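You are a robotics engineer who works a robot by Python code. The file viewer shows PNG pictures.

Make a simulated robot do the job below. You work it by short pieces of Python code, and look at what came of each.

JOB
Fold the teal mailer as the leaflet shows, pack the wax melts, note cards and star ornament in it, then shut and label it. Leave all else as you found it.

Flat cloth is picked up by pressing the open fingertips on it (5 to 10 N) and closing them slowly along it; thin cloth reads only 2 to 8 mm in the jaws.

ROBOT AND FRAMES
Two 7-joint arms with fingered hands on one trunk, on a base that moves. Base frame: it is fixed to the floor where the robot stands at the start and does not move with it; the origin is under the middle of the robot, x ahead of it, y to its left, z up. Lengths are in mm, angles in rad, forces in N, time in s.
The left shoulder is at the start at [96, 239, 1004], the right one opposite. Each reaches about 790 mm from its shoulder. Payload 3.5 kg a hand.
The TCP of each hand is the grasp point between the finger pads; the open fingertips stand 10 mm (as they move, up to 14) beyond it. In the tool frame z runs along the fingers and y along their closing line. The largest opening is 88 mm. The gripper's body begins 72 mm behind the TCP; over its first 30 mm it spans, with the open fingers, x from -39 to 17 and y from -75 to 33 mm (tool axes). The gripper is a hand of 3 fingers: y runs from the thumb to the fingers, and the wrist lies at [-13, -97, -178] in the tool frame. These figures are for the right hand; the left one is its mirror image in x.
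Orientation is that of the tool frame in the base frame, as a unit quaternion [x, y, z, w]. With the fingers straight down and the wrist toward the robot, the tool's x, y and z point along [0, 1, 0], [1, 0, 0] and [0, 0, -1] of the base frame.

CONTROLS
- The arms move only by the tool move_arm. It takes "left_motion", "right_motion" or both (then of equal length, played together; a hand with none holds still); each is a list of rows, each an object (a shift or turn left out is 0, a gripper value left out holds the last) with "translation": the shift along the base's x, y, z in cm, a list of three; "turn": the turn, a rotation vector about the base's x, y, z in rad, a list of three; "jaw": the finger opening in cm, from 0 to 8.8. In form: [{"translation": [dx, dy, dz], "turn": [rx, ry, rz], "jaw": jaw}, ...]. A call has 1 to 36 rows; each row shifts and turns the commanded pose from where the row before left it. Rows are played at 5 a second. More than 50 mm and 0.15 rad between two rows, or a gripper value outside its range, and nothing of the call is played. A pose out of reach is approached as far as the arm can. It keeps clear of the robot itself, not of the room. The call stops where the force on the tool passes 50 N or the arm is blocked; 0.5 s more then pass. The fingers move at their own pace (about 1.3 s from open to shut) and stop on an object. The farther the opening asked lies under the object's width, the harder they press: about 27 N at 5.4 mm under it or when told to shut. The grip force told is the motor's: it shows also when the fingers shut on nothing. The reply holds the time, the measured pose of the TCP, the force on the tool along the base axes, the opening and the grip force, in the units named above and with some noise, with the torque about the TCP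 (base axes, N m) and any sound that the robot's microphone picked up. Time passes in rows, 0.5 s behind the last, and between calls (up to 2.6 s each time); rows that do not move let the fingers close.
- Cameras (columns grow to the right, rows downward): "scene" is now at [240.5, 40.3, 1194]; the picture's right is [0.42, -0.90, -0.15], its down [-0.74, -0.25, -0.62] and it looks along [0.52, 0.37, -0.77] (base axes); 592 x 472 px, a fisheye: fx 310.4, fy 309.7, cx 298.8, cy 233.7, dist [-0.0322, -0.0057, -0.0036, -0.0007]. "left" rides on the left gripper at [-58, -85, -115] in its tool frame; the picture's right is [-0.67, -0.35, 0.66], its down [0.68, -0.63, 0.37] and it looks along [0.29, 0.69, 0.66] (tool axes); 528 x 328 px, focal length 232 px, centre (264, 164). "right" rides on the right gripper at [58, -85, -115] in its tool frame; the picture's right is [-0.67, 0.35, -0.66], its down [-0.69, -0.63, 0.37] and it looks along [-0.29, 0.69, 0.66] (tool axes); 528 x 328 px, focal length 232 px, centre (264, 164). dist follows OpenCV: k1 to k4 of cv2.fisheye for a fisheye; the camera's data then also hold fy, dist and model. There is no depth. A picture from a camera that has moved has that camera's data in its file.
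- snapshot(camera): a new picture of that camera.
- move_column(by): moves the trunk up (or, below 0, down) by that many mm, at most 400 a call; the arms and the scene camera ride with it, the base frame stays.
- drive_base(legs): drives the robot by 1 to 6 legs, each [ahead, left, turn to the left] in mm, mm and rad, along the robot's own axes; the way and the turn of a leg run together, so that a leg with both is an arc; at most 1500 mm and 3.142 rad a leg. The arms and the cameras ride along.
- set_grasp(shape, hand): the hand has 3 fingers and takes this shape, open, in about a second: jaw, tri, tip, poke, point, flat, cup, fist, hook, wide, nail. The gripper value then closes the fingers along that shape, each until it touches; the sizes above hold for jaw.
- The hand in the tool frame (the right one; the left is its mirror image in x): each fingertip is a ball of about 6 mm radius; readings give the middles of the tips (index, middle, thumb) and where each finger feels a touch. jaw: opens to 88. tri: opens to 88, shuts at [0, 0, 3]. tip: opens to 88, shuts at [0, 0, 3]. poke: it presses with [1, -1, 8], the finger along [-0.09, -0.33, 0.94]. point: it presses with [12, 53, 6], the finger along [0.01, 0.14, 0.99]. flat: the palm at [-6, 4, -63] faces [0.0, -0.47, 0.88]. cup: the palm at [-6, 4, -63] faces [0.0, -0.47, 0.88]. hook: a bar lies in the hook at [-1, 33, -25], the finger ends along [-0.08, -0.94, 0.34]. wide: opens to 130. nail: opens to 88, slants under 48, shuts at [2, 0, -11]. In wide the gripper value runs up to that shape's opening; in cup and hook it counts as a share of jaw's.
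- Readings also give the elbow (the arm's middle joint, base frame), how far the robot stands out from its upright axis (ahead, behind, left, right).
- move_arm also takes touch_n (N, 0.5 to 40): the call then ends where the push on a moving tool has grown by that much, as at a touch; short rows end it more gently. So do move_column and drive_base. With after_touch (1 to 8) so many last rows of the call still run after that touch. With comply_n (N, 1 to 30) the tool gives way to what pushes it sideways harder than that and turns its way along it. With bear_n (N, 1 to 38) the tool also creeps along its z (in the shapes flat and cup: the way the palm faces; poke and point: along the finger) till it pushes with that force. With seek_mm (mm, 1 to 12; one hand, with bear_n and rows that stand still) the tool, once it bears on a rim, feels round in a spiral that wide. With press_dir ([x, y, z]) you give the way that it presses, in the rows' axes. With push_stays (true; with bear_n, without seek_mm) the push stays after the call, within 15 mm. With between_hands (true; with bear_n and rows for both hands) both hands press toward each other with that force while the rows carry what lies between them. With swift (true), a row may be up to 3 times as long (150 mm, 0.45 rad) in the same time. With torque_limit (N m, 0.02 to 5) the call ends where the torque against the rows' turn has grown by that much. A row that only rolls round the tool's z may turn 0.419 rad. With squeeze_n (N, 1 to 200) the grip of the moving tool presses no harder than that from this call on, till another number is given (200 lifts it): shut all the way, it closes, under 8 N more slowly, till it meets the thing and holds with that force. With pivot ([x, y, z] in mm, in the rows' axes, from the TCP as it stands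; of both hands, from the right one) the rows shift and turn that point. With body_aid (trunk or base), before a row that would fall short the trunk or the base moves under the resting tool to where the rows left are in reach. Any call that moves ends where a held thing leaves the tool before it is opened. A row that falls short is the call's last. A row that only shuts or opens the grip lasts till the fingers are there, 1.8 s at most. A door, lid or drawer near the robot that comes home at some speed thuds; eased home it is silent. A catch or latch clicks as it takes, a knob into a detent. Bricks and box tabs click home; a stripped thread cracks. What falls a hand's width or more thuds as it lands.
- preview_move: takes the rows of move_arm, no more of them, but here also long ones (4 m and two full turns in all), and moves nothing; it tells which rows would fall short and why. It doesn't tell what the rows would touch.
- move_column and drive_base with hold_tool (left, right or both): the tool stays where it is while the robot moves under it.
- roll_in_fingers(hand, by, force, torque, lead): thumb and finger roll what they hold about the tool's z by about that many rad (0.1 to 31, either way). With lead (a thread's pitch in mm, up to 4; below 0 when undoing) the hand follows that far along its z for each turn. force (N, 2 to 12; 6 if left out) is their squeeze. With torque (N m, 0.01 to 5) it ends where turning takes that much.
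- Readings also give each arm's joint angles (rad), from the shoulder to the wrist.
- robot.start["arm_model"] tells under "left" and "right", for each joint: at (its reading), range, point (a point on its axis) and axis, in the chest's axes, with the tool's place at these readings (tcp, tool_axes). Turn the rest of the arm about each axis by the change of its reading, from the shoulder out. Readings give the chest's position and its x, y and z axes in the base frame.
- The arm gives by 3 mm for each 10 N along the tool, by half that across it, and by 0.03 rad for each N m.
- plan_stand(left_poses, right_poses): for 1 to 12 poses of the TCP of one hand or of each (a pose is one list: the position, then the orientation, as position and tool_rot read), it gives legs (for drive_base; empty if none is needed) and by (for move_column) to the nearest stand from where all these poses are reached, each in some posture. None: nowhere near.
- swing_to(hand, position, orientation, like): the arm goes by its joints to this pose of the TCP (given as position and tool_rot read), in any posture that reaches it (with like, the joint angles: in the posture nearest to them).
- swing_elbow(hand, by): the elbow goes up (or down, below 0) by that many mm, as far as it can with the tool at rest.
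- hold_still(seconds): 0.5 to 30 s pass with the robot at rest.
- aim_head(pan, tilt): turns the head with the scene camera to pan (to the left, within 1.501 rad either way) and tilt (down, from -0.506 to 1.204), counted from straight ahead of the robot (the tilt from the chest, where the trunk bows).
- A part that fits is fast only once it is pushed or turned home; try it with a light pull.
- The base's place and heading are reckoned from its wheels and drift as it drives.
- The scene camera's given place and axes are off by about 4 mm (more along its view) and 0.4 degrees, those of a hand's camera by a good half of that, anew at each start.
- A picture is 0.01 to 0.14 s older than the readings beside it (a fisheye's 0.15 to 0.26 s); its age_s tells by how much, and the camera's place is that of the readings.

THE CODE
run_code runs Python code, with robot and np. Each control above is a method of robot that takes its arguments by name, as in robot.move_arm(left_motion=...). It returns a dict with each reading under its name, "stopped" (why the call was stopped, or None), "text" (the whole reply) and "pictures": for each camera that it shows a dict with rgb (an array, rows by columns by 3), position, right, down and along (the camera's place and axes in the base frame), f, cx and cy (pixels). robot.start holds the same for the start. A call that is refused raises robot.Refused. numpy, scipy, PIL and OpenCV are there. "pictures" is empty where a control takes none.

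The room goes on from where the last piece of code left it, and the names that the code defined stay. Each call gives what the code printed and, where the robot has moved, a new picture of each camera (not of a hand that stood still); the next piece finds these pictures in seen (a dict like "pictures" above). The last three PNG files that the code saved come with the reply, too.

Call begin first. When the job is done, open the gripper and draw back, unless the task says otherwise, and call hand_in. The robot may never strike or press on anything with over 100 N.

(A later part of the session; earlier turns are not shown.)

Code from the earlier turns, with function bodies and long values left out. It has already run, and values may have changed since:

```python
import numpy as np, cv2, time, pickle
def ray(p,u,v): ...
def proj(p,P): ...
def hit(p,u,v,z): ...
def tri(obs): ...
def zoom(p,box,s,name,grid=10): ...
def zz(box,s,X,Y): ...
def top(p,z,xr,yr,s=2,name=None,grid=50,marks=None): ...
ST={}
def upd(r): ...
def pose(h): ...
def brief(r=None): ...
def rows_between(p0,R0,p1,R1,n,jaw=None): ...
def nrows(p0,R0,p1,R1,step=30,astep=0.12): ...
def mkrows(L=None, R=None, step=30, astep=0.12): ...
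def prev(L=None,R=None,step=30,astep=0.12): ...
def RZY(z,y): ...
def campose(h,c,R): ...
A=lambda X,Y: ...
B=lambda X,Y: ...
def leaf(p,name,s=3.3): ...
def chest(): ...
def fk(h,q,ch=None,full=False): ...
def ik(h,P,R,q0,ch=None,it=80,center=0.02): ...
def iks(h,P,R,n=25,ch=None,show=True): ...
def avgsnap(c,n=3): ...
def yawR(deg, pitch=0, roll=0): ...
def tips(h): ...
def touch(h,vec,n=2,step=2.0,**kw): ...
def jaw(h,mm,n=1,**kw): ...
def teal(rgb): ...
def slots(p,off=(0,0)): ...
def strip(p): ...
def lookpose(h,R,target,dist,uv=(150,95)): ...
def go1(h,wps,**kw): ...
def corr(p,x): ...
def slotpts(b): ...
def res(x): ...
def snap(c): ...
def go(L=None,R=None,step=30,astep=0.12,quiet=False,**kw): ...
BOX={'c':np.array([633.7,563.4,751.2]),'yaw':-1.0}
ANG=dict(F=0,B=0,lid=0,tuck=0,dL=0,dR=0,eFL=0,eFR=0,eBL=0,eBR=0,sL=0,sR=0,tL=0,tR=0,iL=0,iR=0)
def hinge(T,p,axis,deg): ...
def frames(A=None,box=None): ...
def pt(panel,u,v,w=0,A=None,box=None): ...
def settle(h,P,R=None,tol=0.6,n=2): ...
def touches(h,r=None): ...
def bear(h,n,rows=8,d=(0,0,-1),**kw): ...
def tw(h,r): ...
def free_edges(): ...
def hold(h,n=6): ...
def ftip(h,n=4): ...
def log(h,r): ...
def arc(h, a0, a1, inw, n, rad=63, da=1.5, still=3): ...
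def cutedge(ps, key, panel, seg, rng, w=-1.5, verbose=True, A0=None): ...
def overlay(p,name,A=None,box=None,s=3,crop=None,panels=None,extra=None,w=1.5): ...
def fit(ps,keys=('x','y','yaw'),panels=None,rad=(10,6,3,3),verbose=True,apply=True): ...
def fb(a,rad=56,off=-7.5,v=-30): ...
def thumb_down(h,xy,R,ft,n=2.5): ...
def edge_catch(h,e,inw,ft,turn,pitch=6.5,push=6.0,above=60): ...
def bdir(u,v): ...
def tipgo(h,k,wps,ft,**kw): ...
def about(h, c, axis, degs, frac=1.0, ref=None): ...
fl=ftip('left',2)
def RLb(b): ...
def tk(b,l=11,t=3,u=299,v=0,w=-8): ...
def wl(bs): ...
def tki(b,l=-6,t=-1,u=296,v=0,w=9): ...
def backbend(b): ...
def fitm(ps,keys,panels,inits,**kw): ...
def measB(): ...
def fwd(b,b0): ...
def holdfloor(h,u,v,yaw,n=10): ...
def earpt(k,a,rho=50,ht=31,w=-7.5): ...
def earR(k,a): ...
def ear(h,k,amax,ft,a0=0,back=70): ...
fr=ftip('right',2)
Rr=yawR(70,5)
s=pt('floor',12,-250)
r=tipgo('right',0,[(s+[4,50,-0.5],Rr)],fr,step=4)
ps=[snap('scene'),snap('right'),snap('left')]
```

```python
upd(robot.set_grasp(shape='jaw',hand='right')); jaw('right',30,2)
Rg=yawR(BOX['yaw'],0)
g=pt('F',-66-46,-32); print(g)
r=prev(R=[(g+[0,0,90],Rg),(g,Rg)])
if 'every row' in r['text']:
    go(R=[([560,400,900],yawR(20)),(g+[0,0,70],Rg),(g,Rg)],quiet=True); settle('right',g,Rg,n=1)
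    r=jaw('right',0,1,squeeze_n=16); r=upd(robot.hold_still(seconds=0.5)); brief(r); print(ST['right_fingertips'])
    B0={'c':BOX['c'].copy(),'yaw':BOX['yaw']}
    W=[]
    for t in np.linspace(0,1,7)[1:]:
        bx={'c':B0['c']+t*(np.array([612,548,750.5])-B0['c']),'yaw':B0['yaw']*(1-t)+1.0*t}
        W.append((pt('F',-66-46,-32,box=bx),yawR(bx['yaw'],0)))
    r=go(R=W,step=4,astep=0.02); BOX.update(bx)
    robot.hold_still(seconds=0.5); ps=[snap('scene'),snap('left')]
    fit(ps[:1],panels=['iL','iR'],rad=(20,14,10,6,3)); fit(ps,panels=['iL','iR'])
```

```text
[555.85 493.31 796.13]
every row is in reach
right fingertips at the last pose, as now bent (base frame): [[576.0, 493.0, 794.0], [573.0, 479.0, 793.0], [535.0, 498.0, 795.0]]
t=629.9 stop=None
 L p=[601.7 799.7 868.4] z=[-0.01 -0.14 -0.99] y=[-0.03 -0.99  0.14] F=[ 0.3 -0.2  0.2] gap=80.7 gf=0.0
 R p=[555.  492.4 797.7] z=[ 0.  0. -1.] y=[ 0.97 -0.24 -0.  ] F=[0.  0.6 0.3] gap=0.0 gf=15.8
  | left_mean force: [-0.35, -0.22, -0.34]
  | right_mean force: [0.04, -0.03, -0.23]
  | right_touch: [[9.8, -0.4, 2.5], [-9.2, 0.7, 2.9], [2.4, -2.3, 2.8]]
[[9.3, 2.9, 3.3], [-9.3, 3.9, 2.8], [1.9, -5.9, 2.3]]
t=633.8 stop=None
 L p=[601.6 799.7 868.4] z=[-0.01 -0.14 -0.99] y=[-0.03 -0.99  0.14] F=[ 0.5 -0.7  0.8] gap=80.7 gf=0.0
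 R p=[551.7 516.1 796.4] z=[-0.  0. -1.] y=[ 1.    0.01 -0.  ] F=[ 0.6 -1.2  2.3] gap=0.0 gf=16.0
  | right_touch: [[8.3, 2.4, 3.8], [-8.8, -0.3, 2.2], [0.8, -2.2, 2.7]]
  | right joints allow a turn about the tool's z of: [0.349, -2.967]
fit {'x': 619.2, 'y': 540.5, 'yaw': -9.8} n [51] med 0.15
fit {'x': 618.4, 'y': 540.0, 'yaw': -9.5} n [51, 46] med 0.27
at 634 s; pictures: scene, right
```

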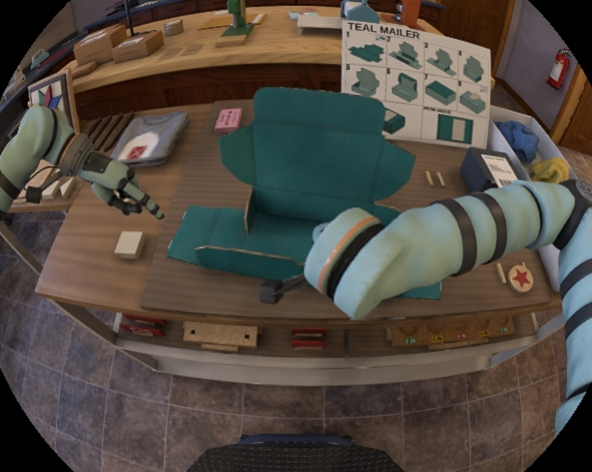

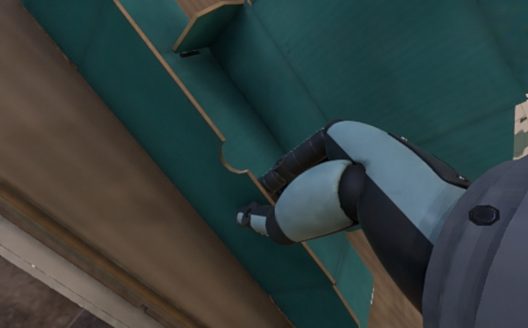

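```python
p0,R0=pose('right')
go(R=[(p0+[0,0,2],R0),(p0+[-4,0,2],yawR(13))],step=3,astep=0.02)
robot.hold_still(seconds=0.7); ps=[snap('scene'),snap('left')]
BOX['yaw']=0; BOX['c'][:2]=[612,548]
fit(ps[:1],panels=['iL','iR'],rad=(20,14,10,6,3)); fit(ps,panels=['iL','iR'])
```

```text
t=637.0 stop=None
 L p=[601.6 799.6 868.5] z=[-0.01 -0.14 -0.99] y=[-0.03 -0.99  0.14] F=[-0.6  0.3 -0.3] gap=80.7 gf=0.1
 R p=[548.1 514.9 797.5] z=[ 0.   -0.01 -1.  ] y=[0.97 0.23 0.  ] F=[ 0.6 -1.1  0. ] gap=0.0 gf=15.5
  | right_touch: [[2.7, 2.1, 2.7], [-9.3, 1.0, 2.2], [-1.2, -2.5, 1.5]]
  | right joints allow a turn about the tool's z of: [0.524, -2.793]
fit {'x': 607.5, 'y': 554.0, 'yaw': 4.4} n [41] med 0.24
fit {'x': 606.6, 'y': 553.5, 'yaw': 4.5} n [41, 47] med 0.27
at 638 s; pictures: scene, right
```

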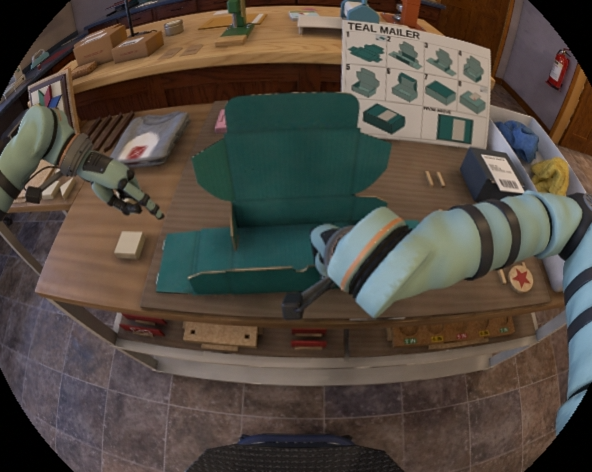

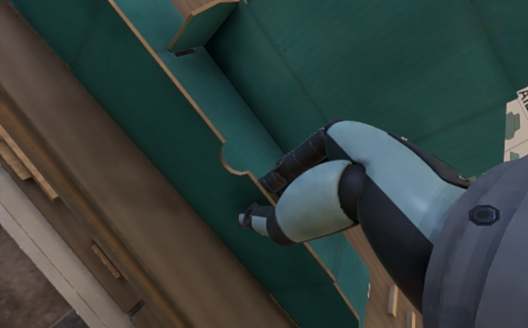

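```python
p0,R0=pose('right')
go(R=[(p0+[3,-2,0],yawR(3))],step=3,astep=0.02,quiet=True)
robot.hold_still(seconds=0.7); ps=[snap('scene'),snap('left')]
BOX['yaw']=1; fit(ps[:1],panels=['iL','iR'],rad=(14,10,6,3)); fit(ps,panels=['iL','iR']); ANG['F']=95; fit(ps,keys=('F',),panels=['F','eFL','eFR'])
r=bear('right',6,8); print(pose('right')[0],r['right_mean force'],tw('right',r))
d=-(ANG['F']-83)*np.pi/180*46
r=bear('right',6,[{'translation':(bdir(d,0)/10/8).tolist()}]*8+[{}]*3,push_stays=True); print(pose('right')[0],r['right_mean force'],tw('right',r))
ps=[snap('scene'),snap('left')]
fit(ps,panels=['iL','iR']); ANG['F']=85; fit(ps,keys=('F',),panels=['F','eFL','eFR']); fit(ps,keys=('B','lid'),panels=['tuck','dR','dL','eBR'])
overlay(ps[1],'b.png',s=2.5);
```

```text
fit {'x': 603.6, 'y': 559.4, 'yaw': 11.4} n [50] med 0.2
fit {'x': 603.2, 'y': 559.1, 'yaw': 11.6} n [50, 43] med 0.26
fit {'F': 96.8} n [25, 33] med 0.75
[552.5 514.  796.1] [0.46, -0.35, 5.14] [[552.3, 518.1, 794.2], [555.0, 504.7, 793.0], [549.7, 512.0, 793.2]]
[541.  512.1 796.6] [1.9, -0.77, 5.66] [[540.9, 517.7, 793.2], [544.4, 502.3, 793.1], [537.7, 511.6, 794.6]]
fit {'x': 603.6, 'y': 559.3, 'yaw': 11.2} n [53, 45] med 0.28
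fit {'F': 83.0} n [46, 35] med 0.79
fit {'B': 81.8, 'lid': 4.0} n [110, 47] med 0.51
at 645 s; pictures: scene, right, b.png
```

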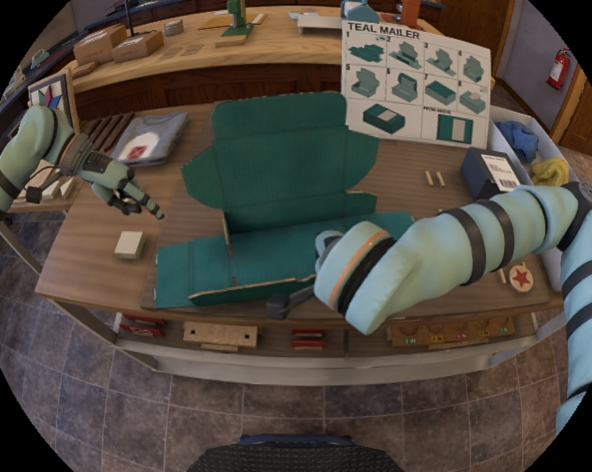

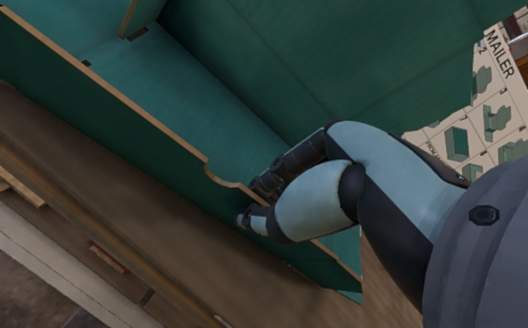

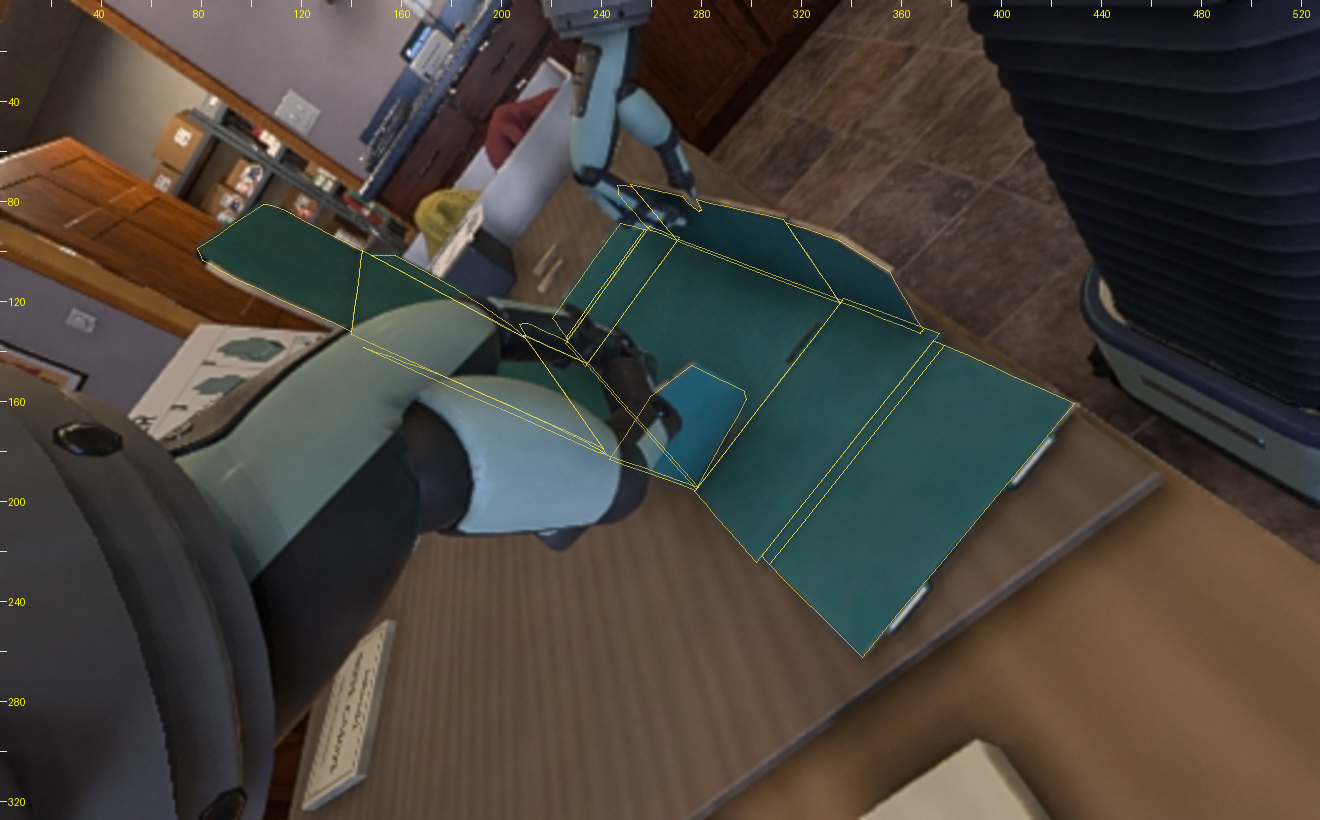

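```python
p0,R0=pose('right')
go(R=[(p0+[6,0,2.5],yawR(1)),(p0+[14,0,2.5],yawR(1))],step=3,astep=0.02,quiet=True)
for i in range(3):
    r=upd(robot.hold_still(seconds=2)); ps=[snap('scene'),snap('left')]
    BOX['yaw']-=2; fit(ps,panels=['iL','iR'],rad=(18,14,10,6,3)); print(r['right_mean force'])
fit(ps,keys=('F',),panels=['F','eFL','eFR'])
```

```text
fit {'x': 610.0, 'y': 554.6, 'yaw': 8.2} n [44, 43] med 0.27
[-0.53, 0.52, 1.45]
fit {'x': 610.2, 'y': 554.7, 'yaw': 8.2} n [44, 43] med 0.28
[-0.32, 0.33, 1.46]
fit {'x': 611.5, 'y': 553.3, 'yaw': 7.6} n [44, 42] med 0.42
[0.02, 0.45, 1.01]
fit {'F': 94.7} n [29, 36] med 0.62
at 652 s; pictures: scene, right
```

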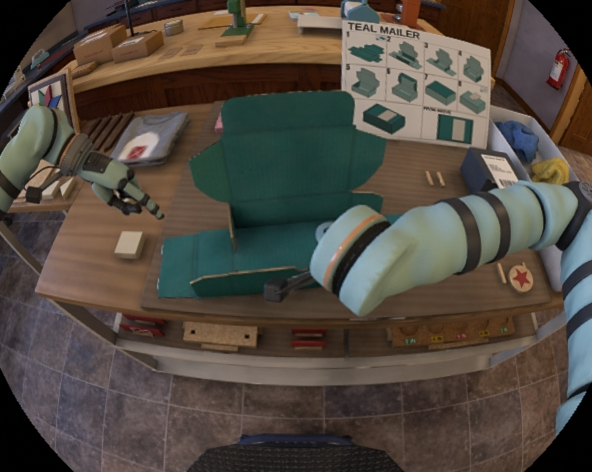

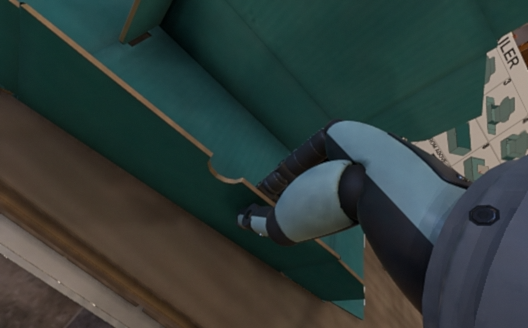

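```python
Rp=yawR(-68,8)
s=pt('floor',-66-16,98); s[2]=762
tipgo('left',0,[(s+[-20,30,90],Rp),(s+[-15,0,0],Rp),(s,Rp)],fl,quiet=True)
r=tipgo('left',0,[(s+[24,3,0],Rp)],fl,step=3); print(tw('left',r))
tipgo('left',0,[(s+[-5,3,0],Rp),(s+[-15,40,90],Rp),([580,760,880],Rp)],fl,quiet=True); robot.hold_still(seconds=0.5)
ps=[snap('scene'),snap('left')]
BOX['yaw']=1; fit(ps,panels=['iL','iR'],rad=(18,14,10,6,3)); fit(ps,keys=('F',),panels=['F','eFL','eFR'])
r=bear('right',7,8); print(pose('right')[0],r['right_mean force'],tw('right',r))
d=-(ANG['F']-83)*np.pi/180*46
r=bear('right',7,[{'translation':(bdir(d,0)/10/8).tolist()}]*8+[{}]*3,push_stays=True); print(pose('right')[0],r['right_mean force'],tw('right',r))
ps=[snap('scene'),snap('left')]
fit(ps,panels=['iL','iR']); ANG['F']=85; fit(ps,keys=('F',),panels=['F','eFL','eFR']); fit(ps,keys=('B','lid'),panels=['tuck','dR','dL','eBR'])
```

```text
t=656.6 stop=None
 L p=[533.3 689.9 759.2] z=[ 0.05 -0.13 -0.99] y=[ 0.37 -0.92  0.14] F=[ 0.   0.9 -0.4] gap=80.7 gf=0.1
 R p=[553.3 511.  796. ] z=[-0.01  0.   -1.  ] y=[ 1.    0.02 -0.01] F=[-0.3  0.1  0.5] gap=0.0 gf=16.1
  | right_touch: [[2.7, 0.8, 2.9], [-7.6, 0.6, 2.3], [-0.1, -1.3, 2.0]]
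  | left joints allow a turn about the tool's z of: [4.363, -1.571]
None
fit {'x': 616.4, 'y': 547.7, 'yaw': 0.2} n [37, 47] med 0.23
fit {'F': 94.1} n [27, 75] med 0.5
[554.1 511.1 795.5] [0.31, -0.33, 5.7] [[554.7, 517.2, 791.8], [554.7, 503.0, 793.0], [551.8, 512.2, 792.6]]
[545.6 512.7 795.1] [1.12, -0.21, 6.69] [[546.7, 518.6, 791.4], [547.4, 505.3, 792.4], [544.6, 513.5, 792.8]]
fit {'x': 615.9, 'y': 548.9, 'yaw': 0.1} n [38, 50] med 0.07
fit {'F': 82.8} n [36, 74] med 0.53
fit {'B': 82.3, 'lid': 2.7} n [105, 84] med 0.25
at 664 s; pictures: scene, right, left
```

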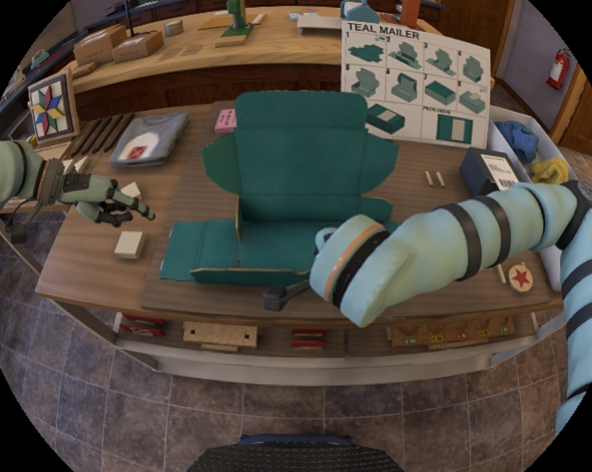

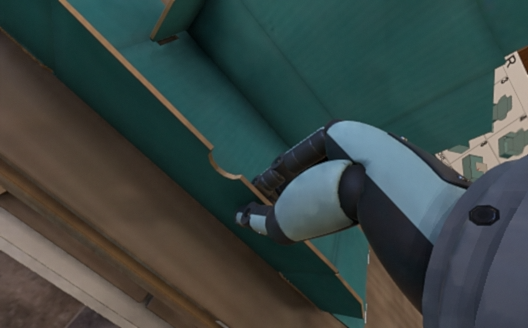

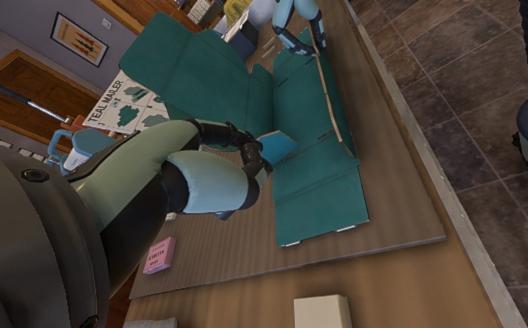

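```python
def earR(k,a):
    s=-1 if k[2]=='L' else 1
    y=np.interp(a,[0,60,135],[92,80,66]) if k[1]=='B' else np.interp(a,[0,60,135],[72,82,90])
    return yawR(BOX['yaw']+s*y,8)
def ear(h,k,amax,ft,a0=0,back=70,fmax=2.0,h0=15,h1=36,rho=47):
    ep=lambda a,w=-7.5: earpt(k,a,rho=rho,ht=np.interp(a,[10,70],[h0,h1]),w=w)
    s=ep(a0,-14); out=bdir(0,1 if k[2]=='L' else -1)
    tipgo(h,0,[(s+out*45+[0,0,70],earR(k,a0)),(s+out*30,earR(k,a0)),(s,earR(k,a0))],ft,quiet=True)
    As=np.arange(a0,amax,8).tolist()+[amax]
    for i in range(0,len(As),3):
        r=tipgo(h,0,[(ep(a),earR(k,a)) for a in As[i:i+3]],ft,step=8,quiet=True); r=upd(robot.hold_still(seconds=0.5))
        a=As[i:i+3][-1]; print(a,r.get(h+'_mean force'),tw(h,r))
        if np.linalg.norm(r[h+'_mean force'])>fmax: print('too hard'); back=min(back,a-20); break
    As=np.linspace(a,back,7)[1:]
    tipgo(h,0,[(ep(a),earR(k,a)) for a in As],ft,step=10,quiet=True)
    p=tips(h)[0]; tipgo(h,0,[(p+out*40+[0,0,15],pose(h)[1]),(p+out*80+[0,0,90],pose(h)[1])],ft,quiet=True)
    robot.hold_still(seconds=0.5)
ANG['eFL']=0
ear('left','eFL',132,fl)
ps=[snap('scene'),snap('left')]
ANG['eFL']=90; fit(ps,panels=['iL','iR'])
overlay(ps[0],'a.png',crop=(140,130,400,320),s=5); overlay(ps[1],'b.png',s=2.5);
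```

```text
16 [-0.58, 0.59, -0.42] [[557.9, 692.5, 768.5], None, None]
40 [-0.84, 0.9, -0.5] [[575.1, 687.9, 784.1], None, None]
64 [-0.35, 0.65, -0.47] [[587.1, 670.2, 789.3], None, None]
88 [0.0, 0.87, 0.1] [[593.3, 652.0, 793.8], None, None]
112 [-0.18, 0.93, -0.83] [[585.7, 635.0, 790.6], None, None]
132 [0.44, 0.79, 0.26] [[582.5, 620.4, 791.6], None, None]
fit {'x': 617.7, 'y': 544.9, 'yaw': -0.5} n [37, 59] med 0.5
at 680 s; pictures: scene, left, a.png, b.png
```

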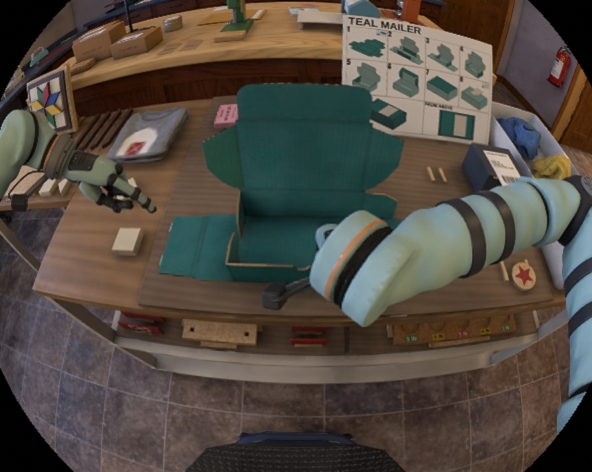

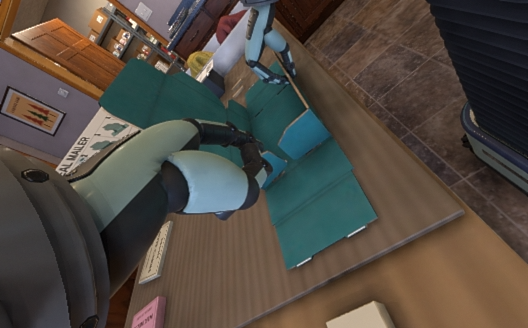

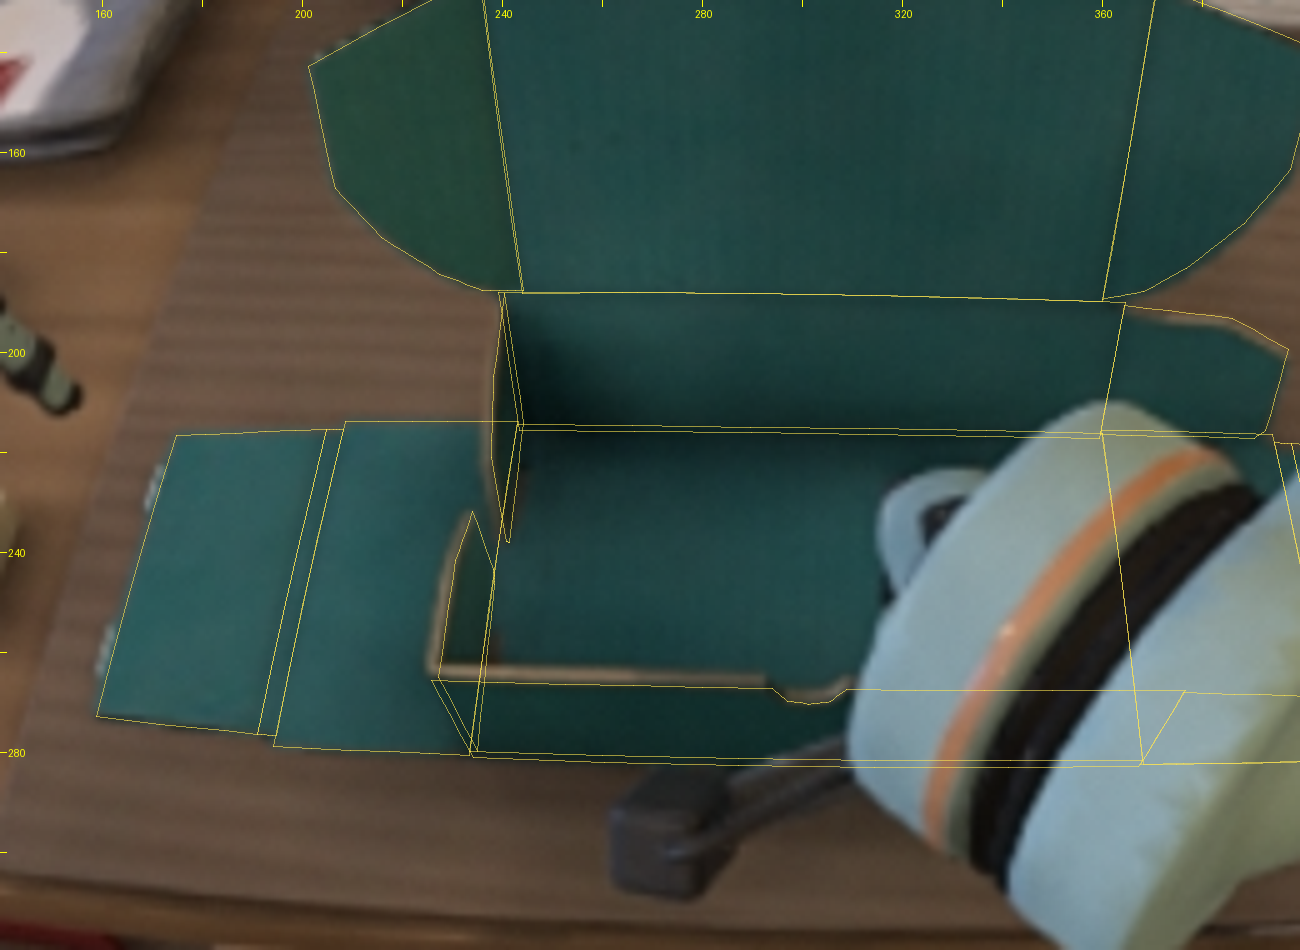

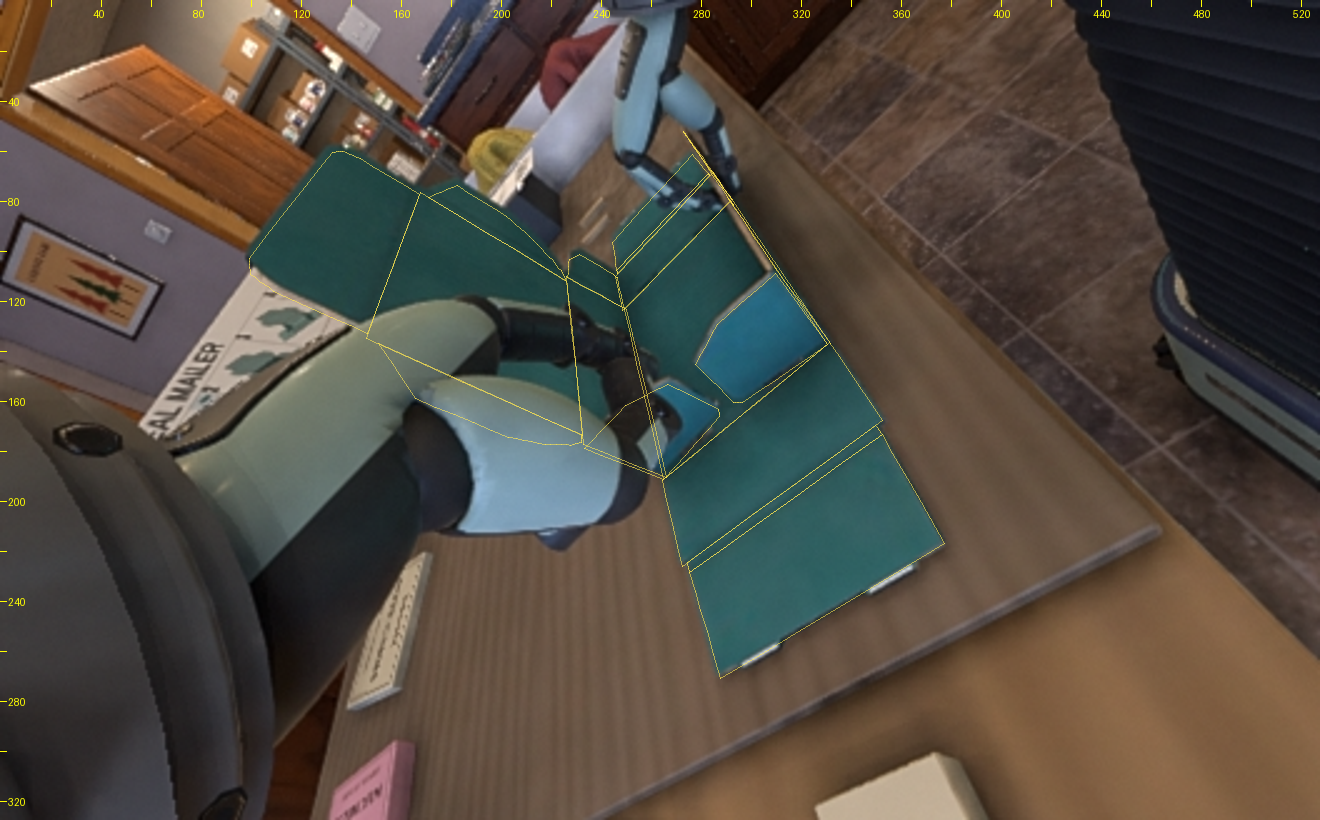

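```python
ANG['eFL']=89
jaw('right',26,3); go(R=[(pose('right')[0]+[0,0,70],None),([580,340,890],yawR(60))],quiet=True)
upd(robot.set_grasp(shape='point',hand='right')); upd(robot.set_grasp(shape='jaw',hand='left')); jaw('left',28,2)
ps=[snap('scene'),snap('right'),snap('left')]
fit(ps,panels=['iL','iR']); fit(ps,keys=('F',),panels=['F','eFR']); fit(ps,keys=('B','lid'),panels=['tuck','dR','dL','eBR'])
def pinchwall(h,v,F=83,n=7):
    Rg=yawR(BOX['yaw'],0); g=pt('F',-66-46,v); s=1 if h=='left' else -1
    go1(h,[([560,g[1]+s*90,900],yawR(-s*20)),(g+[0,0,70],Rg),(g,Rg)],quiet=True); settle(h,g,Rg,n=1)
    jaw(h,0,1,squeeze_n=18); r=bear(h,n,8); print(pose(h)[0],r[h+'_mean force'],tw(h,r))
    d=-(ANG['F']-F)*np.pi/180*46
    r=bear(h,n,[{'translation':(bdir(d,0)/10/5).tolist()}]*5+[{}]*3,push_stays=True); print(pose(h)[0],r[h+'_mean force'])
    ANG['F']=F
pinchwall('left',32)
ps=[snap('scene'),snap('right')]
fit(ps,panels=['iL','iR']); fit(ps,keys=('F',),panels=['F','eFR']); fit(ps,keys=('B','lid'),panels=['tuck','dR','dL','eBR'])
```

```text
fit {'x': 615.2, 'y': 545.6, 'yaw': -0.9} n [74, 52, 53] med 0.27
fit {'F': 88.5} n [77, 93, 69] med 0.75
fit {'B': 81.4, 'lid': 3.8} n [102, 48, 71] med 0.52
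[547.9 579.2 795.7] [-0.14, -0.13, 6.2] [[550.0, 576.5, 791.9], [549.6, 587.0, 793.5], [547.1, 579.3, 792.4]]
[545.3 579.3 795.2] [1.33, -0.09, 6.45]
fit {'x': 613.1, 'y': 544.5, 'yaw': -1.2} n [38, 44] med 0.25
fit {'F': 86.0} n [34, 74] med 1.0
fit {'B': 79.6, 'lid': 5.6} n [102, 47] med 0.49
at 700 s; pictures: scene, right, left
```

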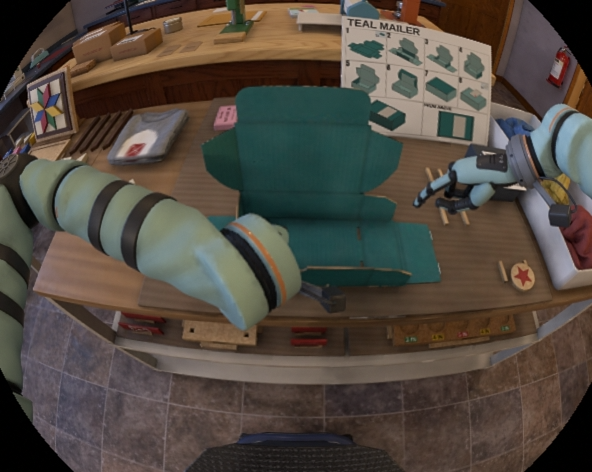

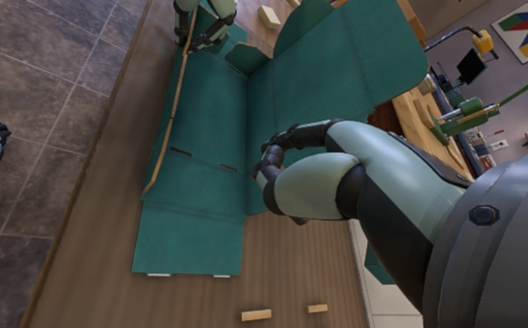

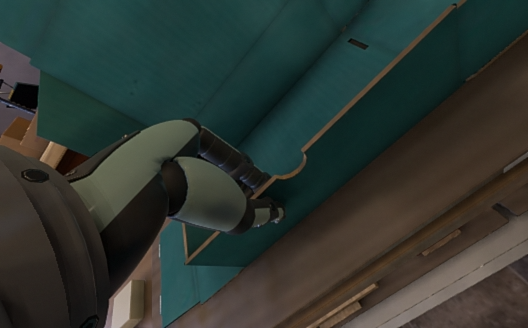

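```python
fr=ftip('right',2)
ear('right','eBR',131,fr,h0=22,h1=31,rho=49)
ps=[snap('scene'),snap('right')]
ANG['eBR']=90; fit(ps,panels=['iL','iR']); fit(ps,keys=('B','lid'),panels=['tuck','dR','dL'])
overlay(ps[1],'b.png',s=2.5);
```

```text
16 [0.45, -0.13, 0.02] [[670.3, 385.8, 787.2], None, None]
40 [1.04, -0.75, -0.36] [[652.2, 401.1, 778.6], None, None]
64 [0.6, -1.42, -0.08] [[636.8, 419.9, 783.4], None, None]
88 [0.3, -0.95, -0.19] [[631.4, 437.6, 786.6], None, None]
112 [-0.03, -1.22, -0.18] [[639.1, 455.8, 788.5], None, None]
131 [-0.92, -1.15, 0.93] [[647.1, 470.7, 784.8], None, None]
fit {'x': 605.7, 'y': 543.3, 'yaw': -1.3} n [38, 38] med 0.45
fit {'B': 80.5, 'lid': 1.6} n [76, 40] med 0.98
at 718 s; pictures: scene, right, b.png
```

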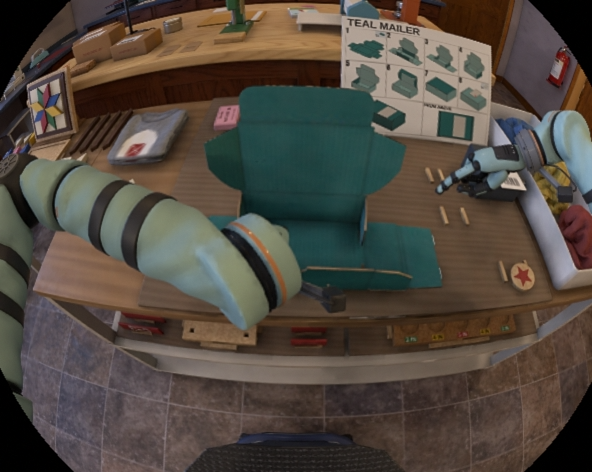

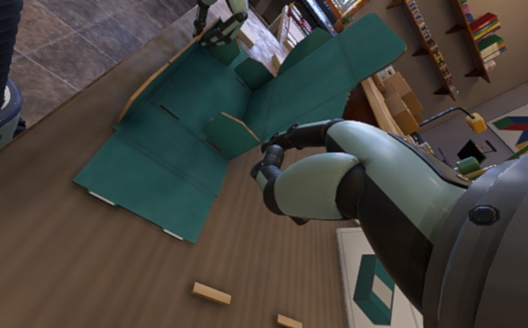

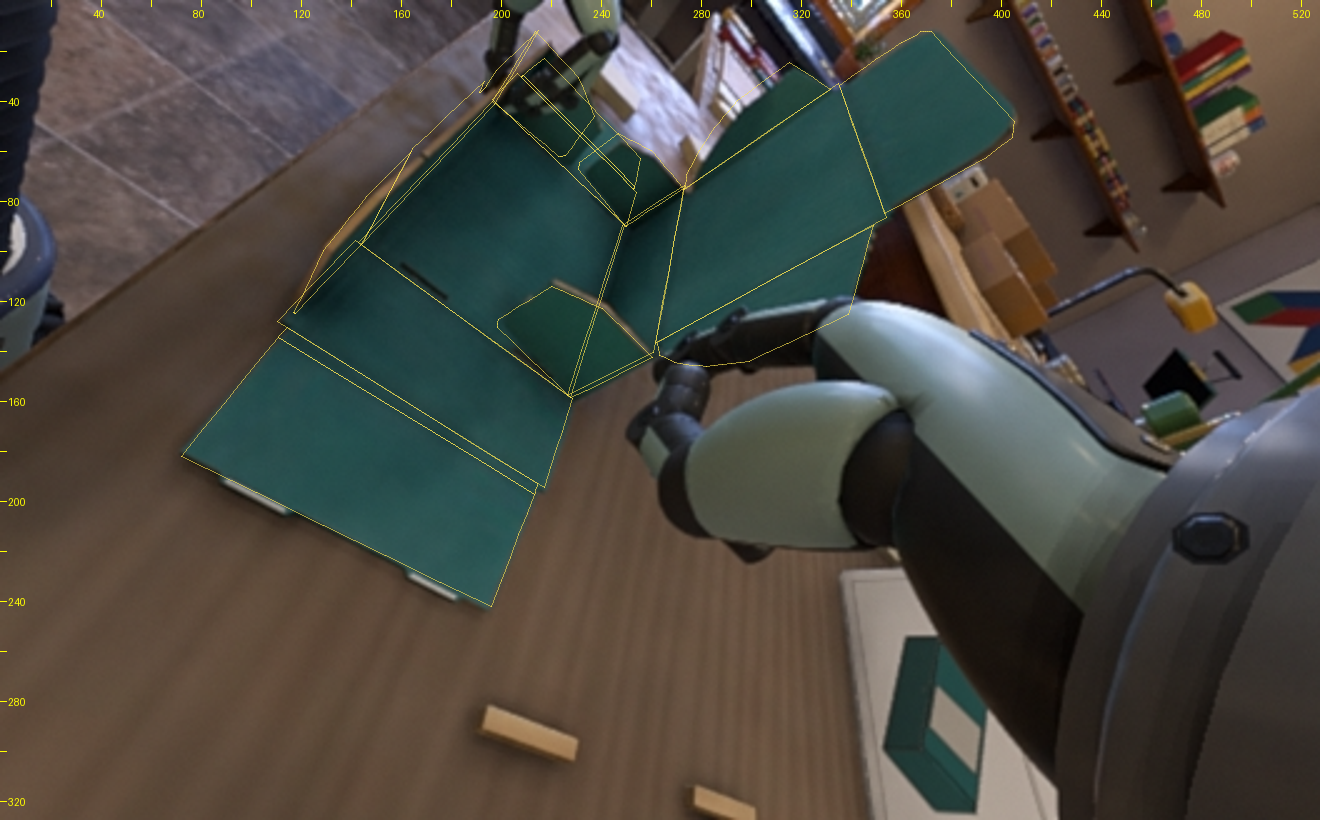

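```python
ANG['eBR']=91
r=bear('left',9,[{'translation':(bdir(-7,0)/10/5).tolist()}]*5+[{}]*3,push_stays=True); print(pose('left')[0],r['left_mean force'])
ps=[snap('scene'),snap('right')]
fit(ps,panels=['iL','iR']); ANG['F']=84; fit(ps,keys=('F',),panels=['F','eFR'])
ear('right','eFR',132,fr)
ps=[snap('scene'),snap('right')]
ANG['eFR']=90; fit(ps,panels=['iL','iR'])
jaw('left',26,3); go(L=[(pose('left')[0]+[0,0,70],None),([580,760,890],yawR(-60))],quiet=True); robot.hold_still(seconds=0.5)
ps=[snap('scene'),snap('right'),snap('left')]
fit(ps,panels=['iL','iR']); ANG['F']=88; fit(ps,keys=('F',),panels=['F']); fit(ps,keys=('B','lid'),panels=['tuck','dR','dL'])
overlay(ps[0],'a.png',crop=(150,130,460,320),s=4.5); overlay(ps[1],'b.png',s=2.5); overlay(ps[2],'c.png',s=2.5);
```

```text
[537.9 578.9 795.7] [2.13, 0.15, 8.47]
fit {'x': 597.9, 'y': 543.7, 'yaw': 0.9} n [38, 42] med 0.67
fit {'F': 84.7} n [28, 23] med 1.54
16 [-1.01, 0.0, -0.7] [[542.0, 383.3, 790.7], None, None]
40 [0.04, -0.34, -0.52] [[559.1, 403.7, 782.3], None, None]
64 [0.11, -0.45, -0.22] [[573.2, 414.4, 790.1], None, None]
88 [-0.31, -0.83, -0.06] [[579.5, 437.7, 787.6], None, None]
112 [0.29, -1.14, 0.06] [[573.7, 453.1, 786.7], None, None]
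132 [0.65, -1.21, 0.26] [[565.8, 471.7, 786.8], None, None]
fit {'x': 608.0, 'y': 542.8, 'yaw': -1.8} n [37, 42] med 0.27
fit {'x': 607.7, 'y': 543.2, 'yaw': -2.0} n [74, 38, 37] med 0.47
fit {'F': 87.1} n [66, 15, 63] med 0.75
fit {'B': 79.9, 'lid': 4.1} n [85, 57, 22] med 0.27
at 742 s; pictures: scene, right, left, a.png, b.png, c.png
```

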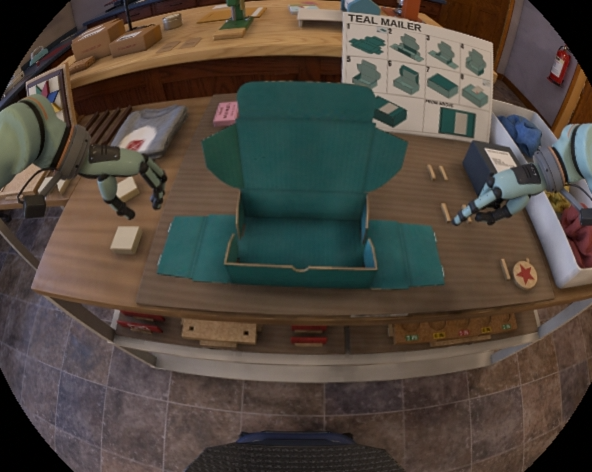

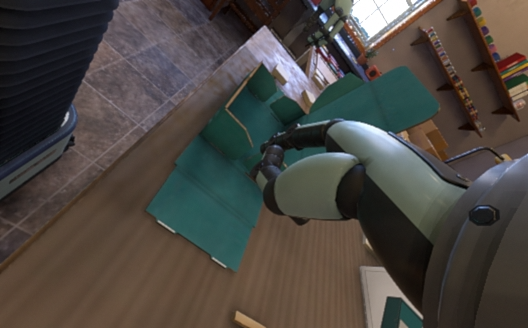

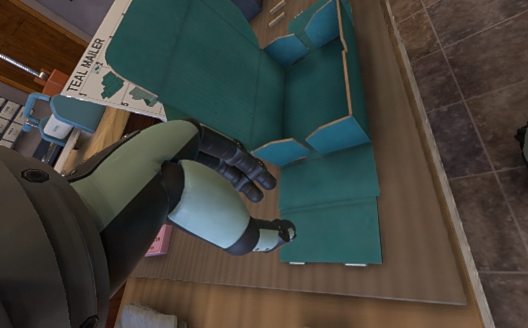

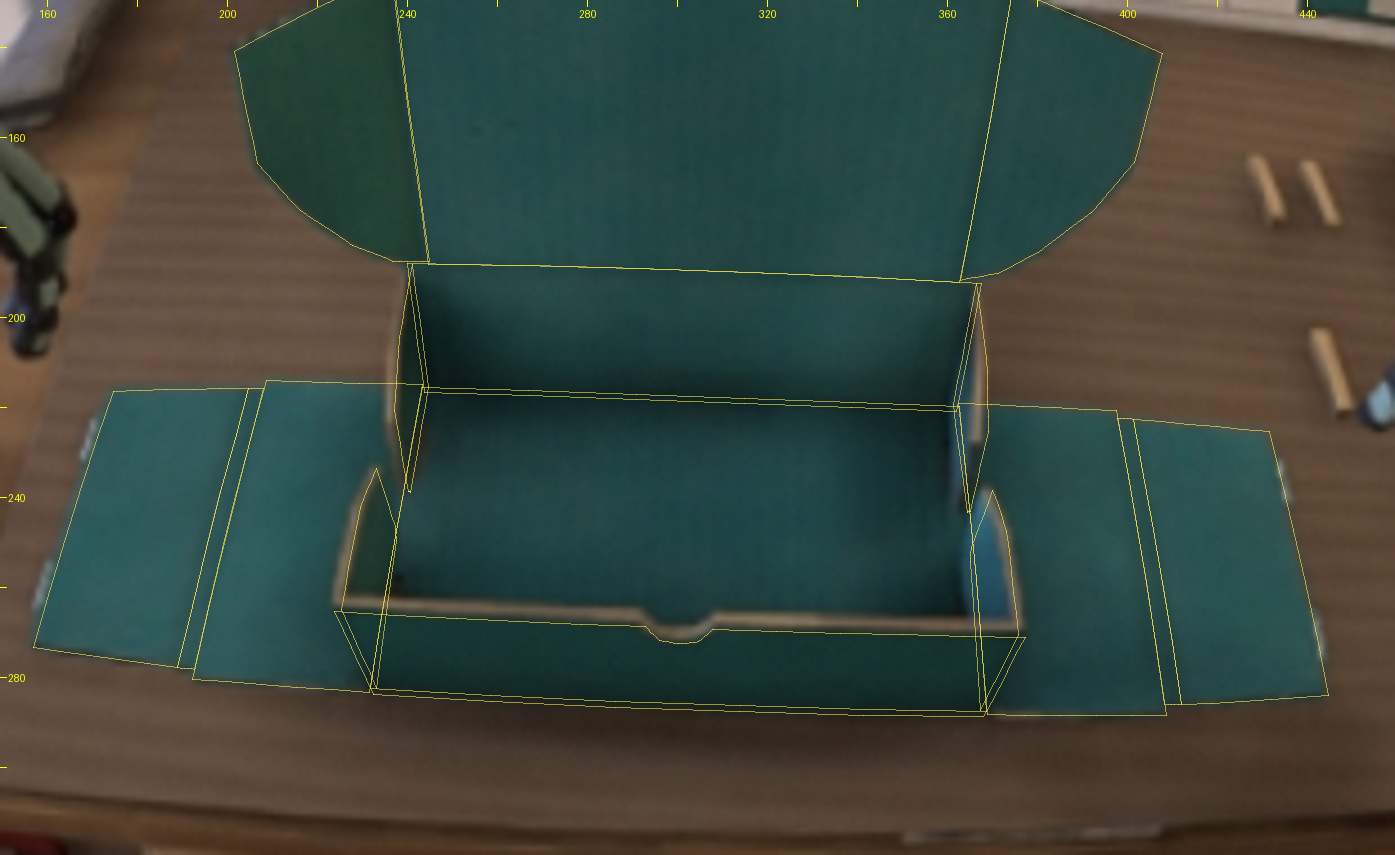

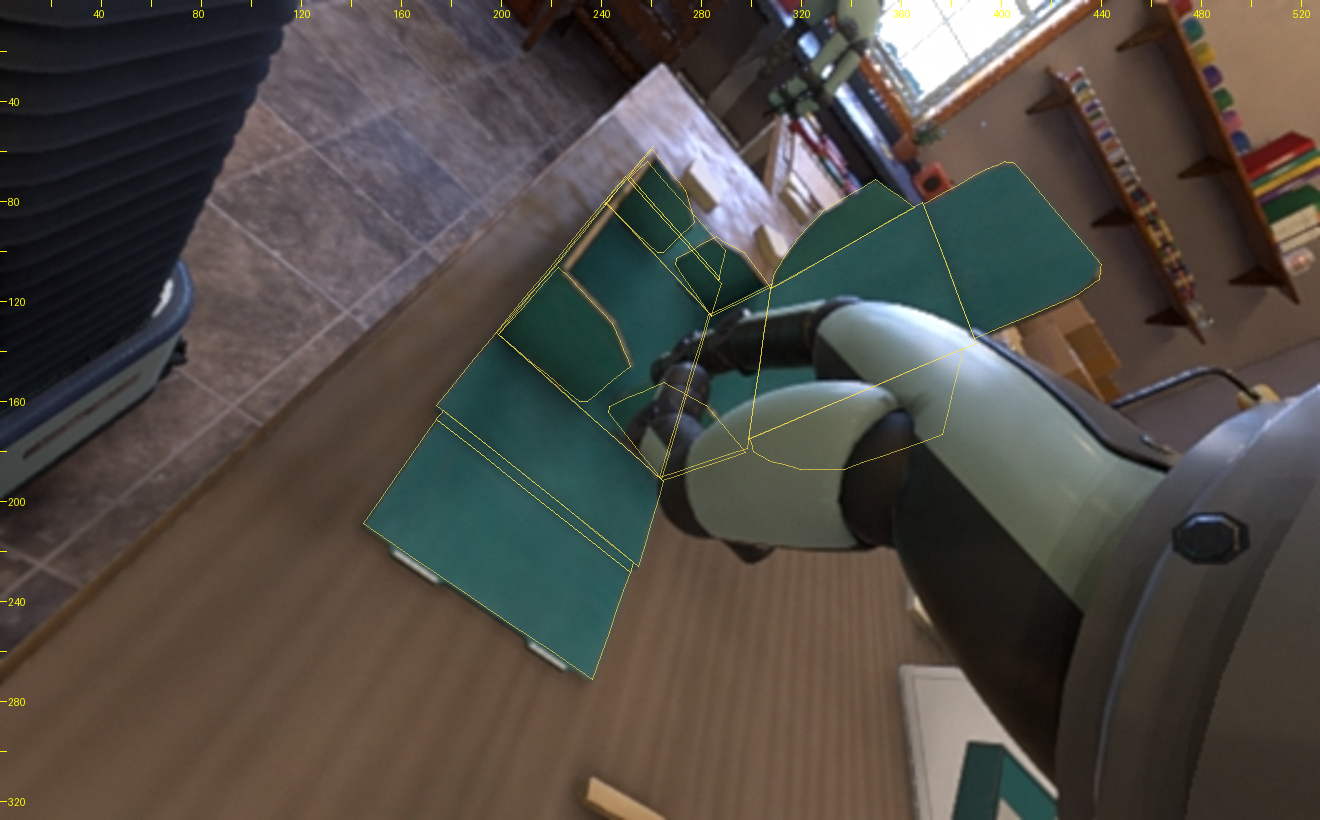

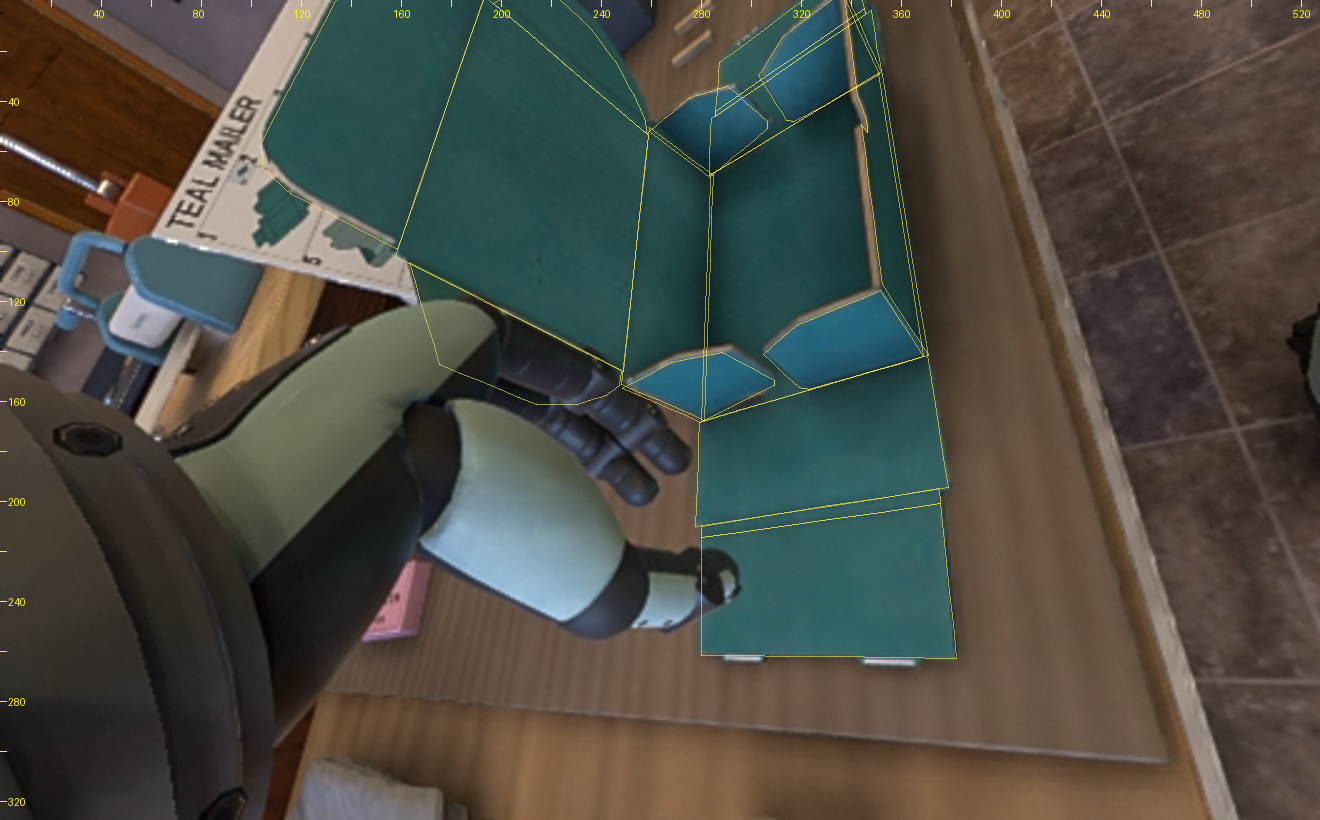

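```python
ANG['eBR']=95; ANG['eFR']=91
upd(robot.set_grasp(shape='jaw',hand='right')); jaw('right',0,1,squeeze_n=200)
upd(robot.set_grasp(shape='nail',hand='left')); jaw('left',37,3,squeeze_n=200); fl=ftip('left',3)
hp=pt('floor',0,5); R=yawR(BOX['yaw']+88)
go(R=[([hp[0],hp[1]-60,890],R),([hp[0],hp[1],870],R),([hp[0],hp[1],775],R)],quiet=True); hold('right',20)
ps=[snap('scene'),snap('left')]; fit(ps,panels=['iL','iR'])
def edge_push(h,e,inw,ft,turn,pitch=5.5,push=7.0,above=60):
    inw=np.array(inw,float); hd=np.degrees(np.arctan2(inw[1],inw[0])); R=yawR(hd+turn,pitch)
    xy=e[:2]-9.5*inw[:2]
    P=np.array([xy[0],xy[1],760])-R.apply(ft[2])
    go1(h,[(P+[0,0,above],R),(P,R)] if above else [(P,R)],quiet=True); settle(h,P,R,n=1)
    r=bear(h,3,16); log(h,r)
    for i in range(12):
        r=bear(h,3,[{'translation':(inw*0.06).tolist()}]*2+[{}]*2); f=-np.dot(r[h+'_mean force'],inw)
        if f>push: break
    log(h,r)
inw=bdir(0,-1)
edge_push('left',pt('iL',-4,238),inw,fl,-22)
for a0,a1,n in ((-1,22,7),(22,42,6),(42,62,5)):
    r=arc('left',a0,a1,inw,n,rad=63,da=3,still=2); print(a1,end=' '); log('left',r)
    if np.linalg.norm(r['left_mean force'])<2: break
p0=pose('left')[0]
go(L=[(p0-inw*22+[0,0,-2],None),(p0-inw*45+[0,0,20],None),([600,790,870],yawR(-75))],step=10,quiet=True)
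robot.hold_still(seconds=0.5)
ps=[snap('scene'),snap('left')]
overlay(ps[1],'b.png',s=2.5);
```

```text
hold [607.1 547.7 759.9] [0.81, -0.19, 17.44] None [5.5, -3.0, 1.6]
fit {'x': 608.1, 'y': 544.9, 'yaw': -2.2} n [74, 30] med 0.25
[605.4 769.  746.2] F [-0.2, 0.26, 1.98] tw [None, None, [616.4, 791.7, 748.4]] tl [None, None, [0.8, -24.9, -4.6]] tip [-0.5, -25.8, -11.8] oF [1.25, 1.17, 20.75]
[605.7 762.1 747.6] F [2.31, 9.24, 3.52] tw [None, None, [614.6, 783.5, 750.0]] tl [None, None, [-0.6, -22.8, -4.6]] tip [-2.5, -27.4, -10.8] oF [0.21, -1.72, 20.86]
22 [603.9 759.2 771.8] F [-0.35, 7.47, 1.65] tw [None, None, [613.8, 777.7, 775.0]] tl [None, None, [1.5, -20.5, -5.3]] tip [-2.0, -24.5, -12.4] oF [0.23, -2.17, 20.98]
42 [603.9 748.2 789.6] F [0.1, 5.88, 2.7] tw [None, None, [614.6, 767.0, 791.6]] tl [None, None, [2.1, -21.2, -4.1]] tip [-0.1, -24.8, -12.5] oF [0.27, -1.99, 20.54]
62 [603.5 727.8 803.5] F [-0.23, -0.69, -0.02] tw None tl None tip [-0.1, -24.8, -12.5] oF [0.29, -0.17, 20.69]
at 784 s; pictures: scene, right, left, b.png
```

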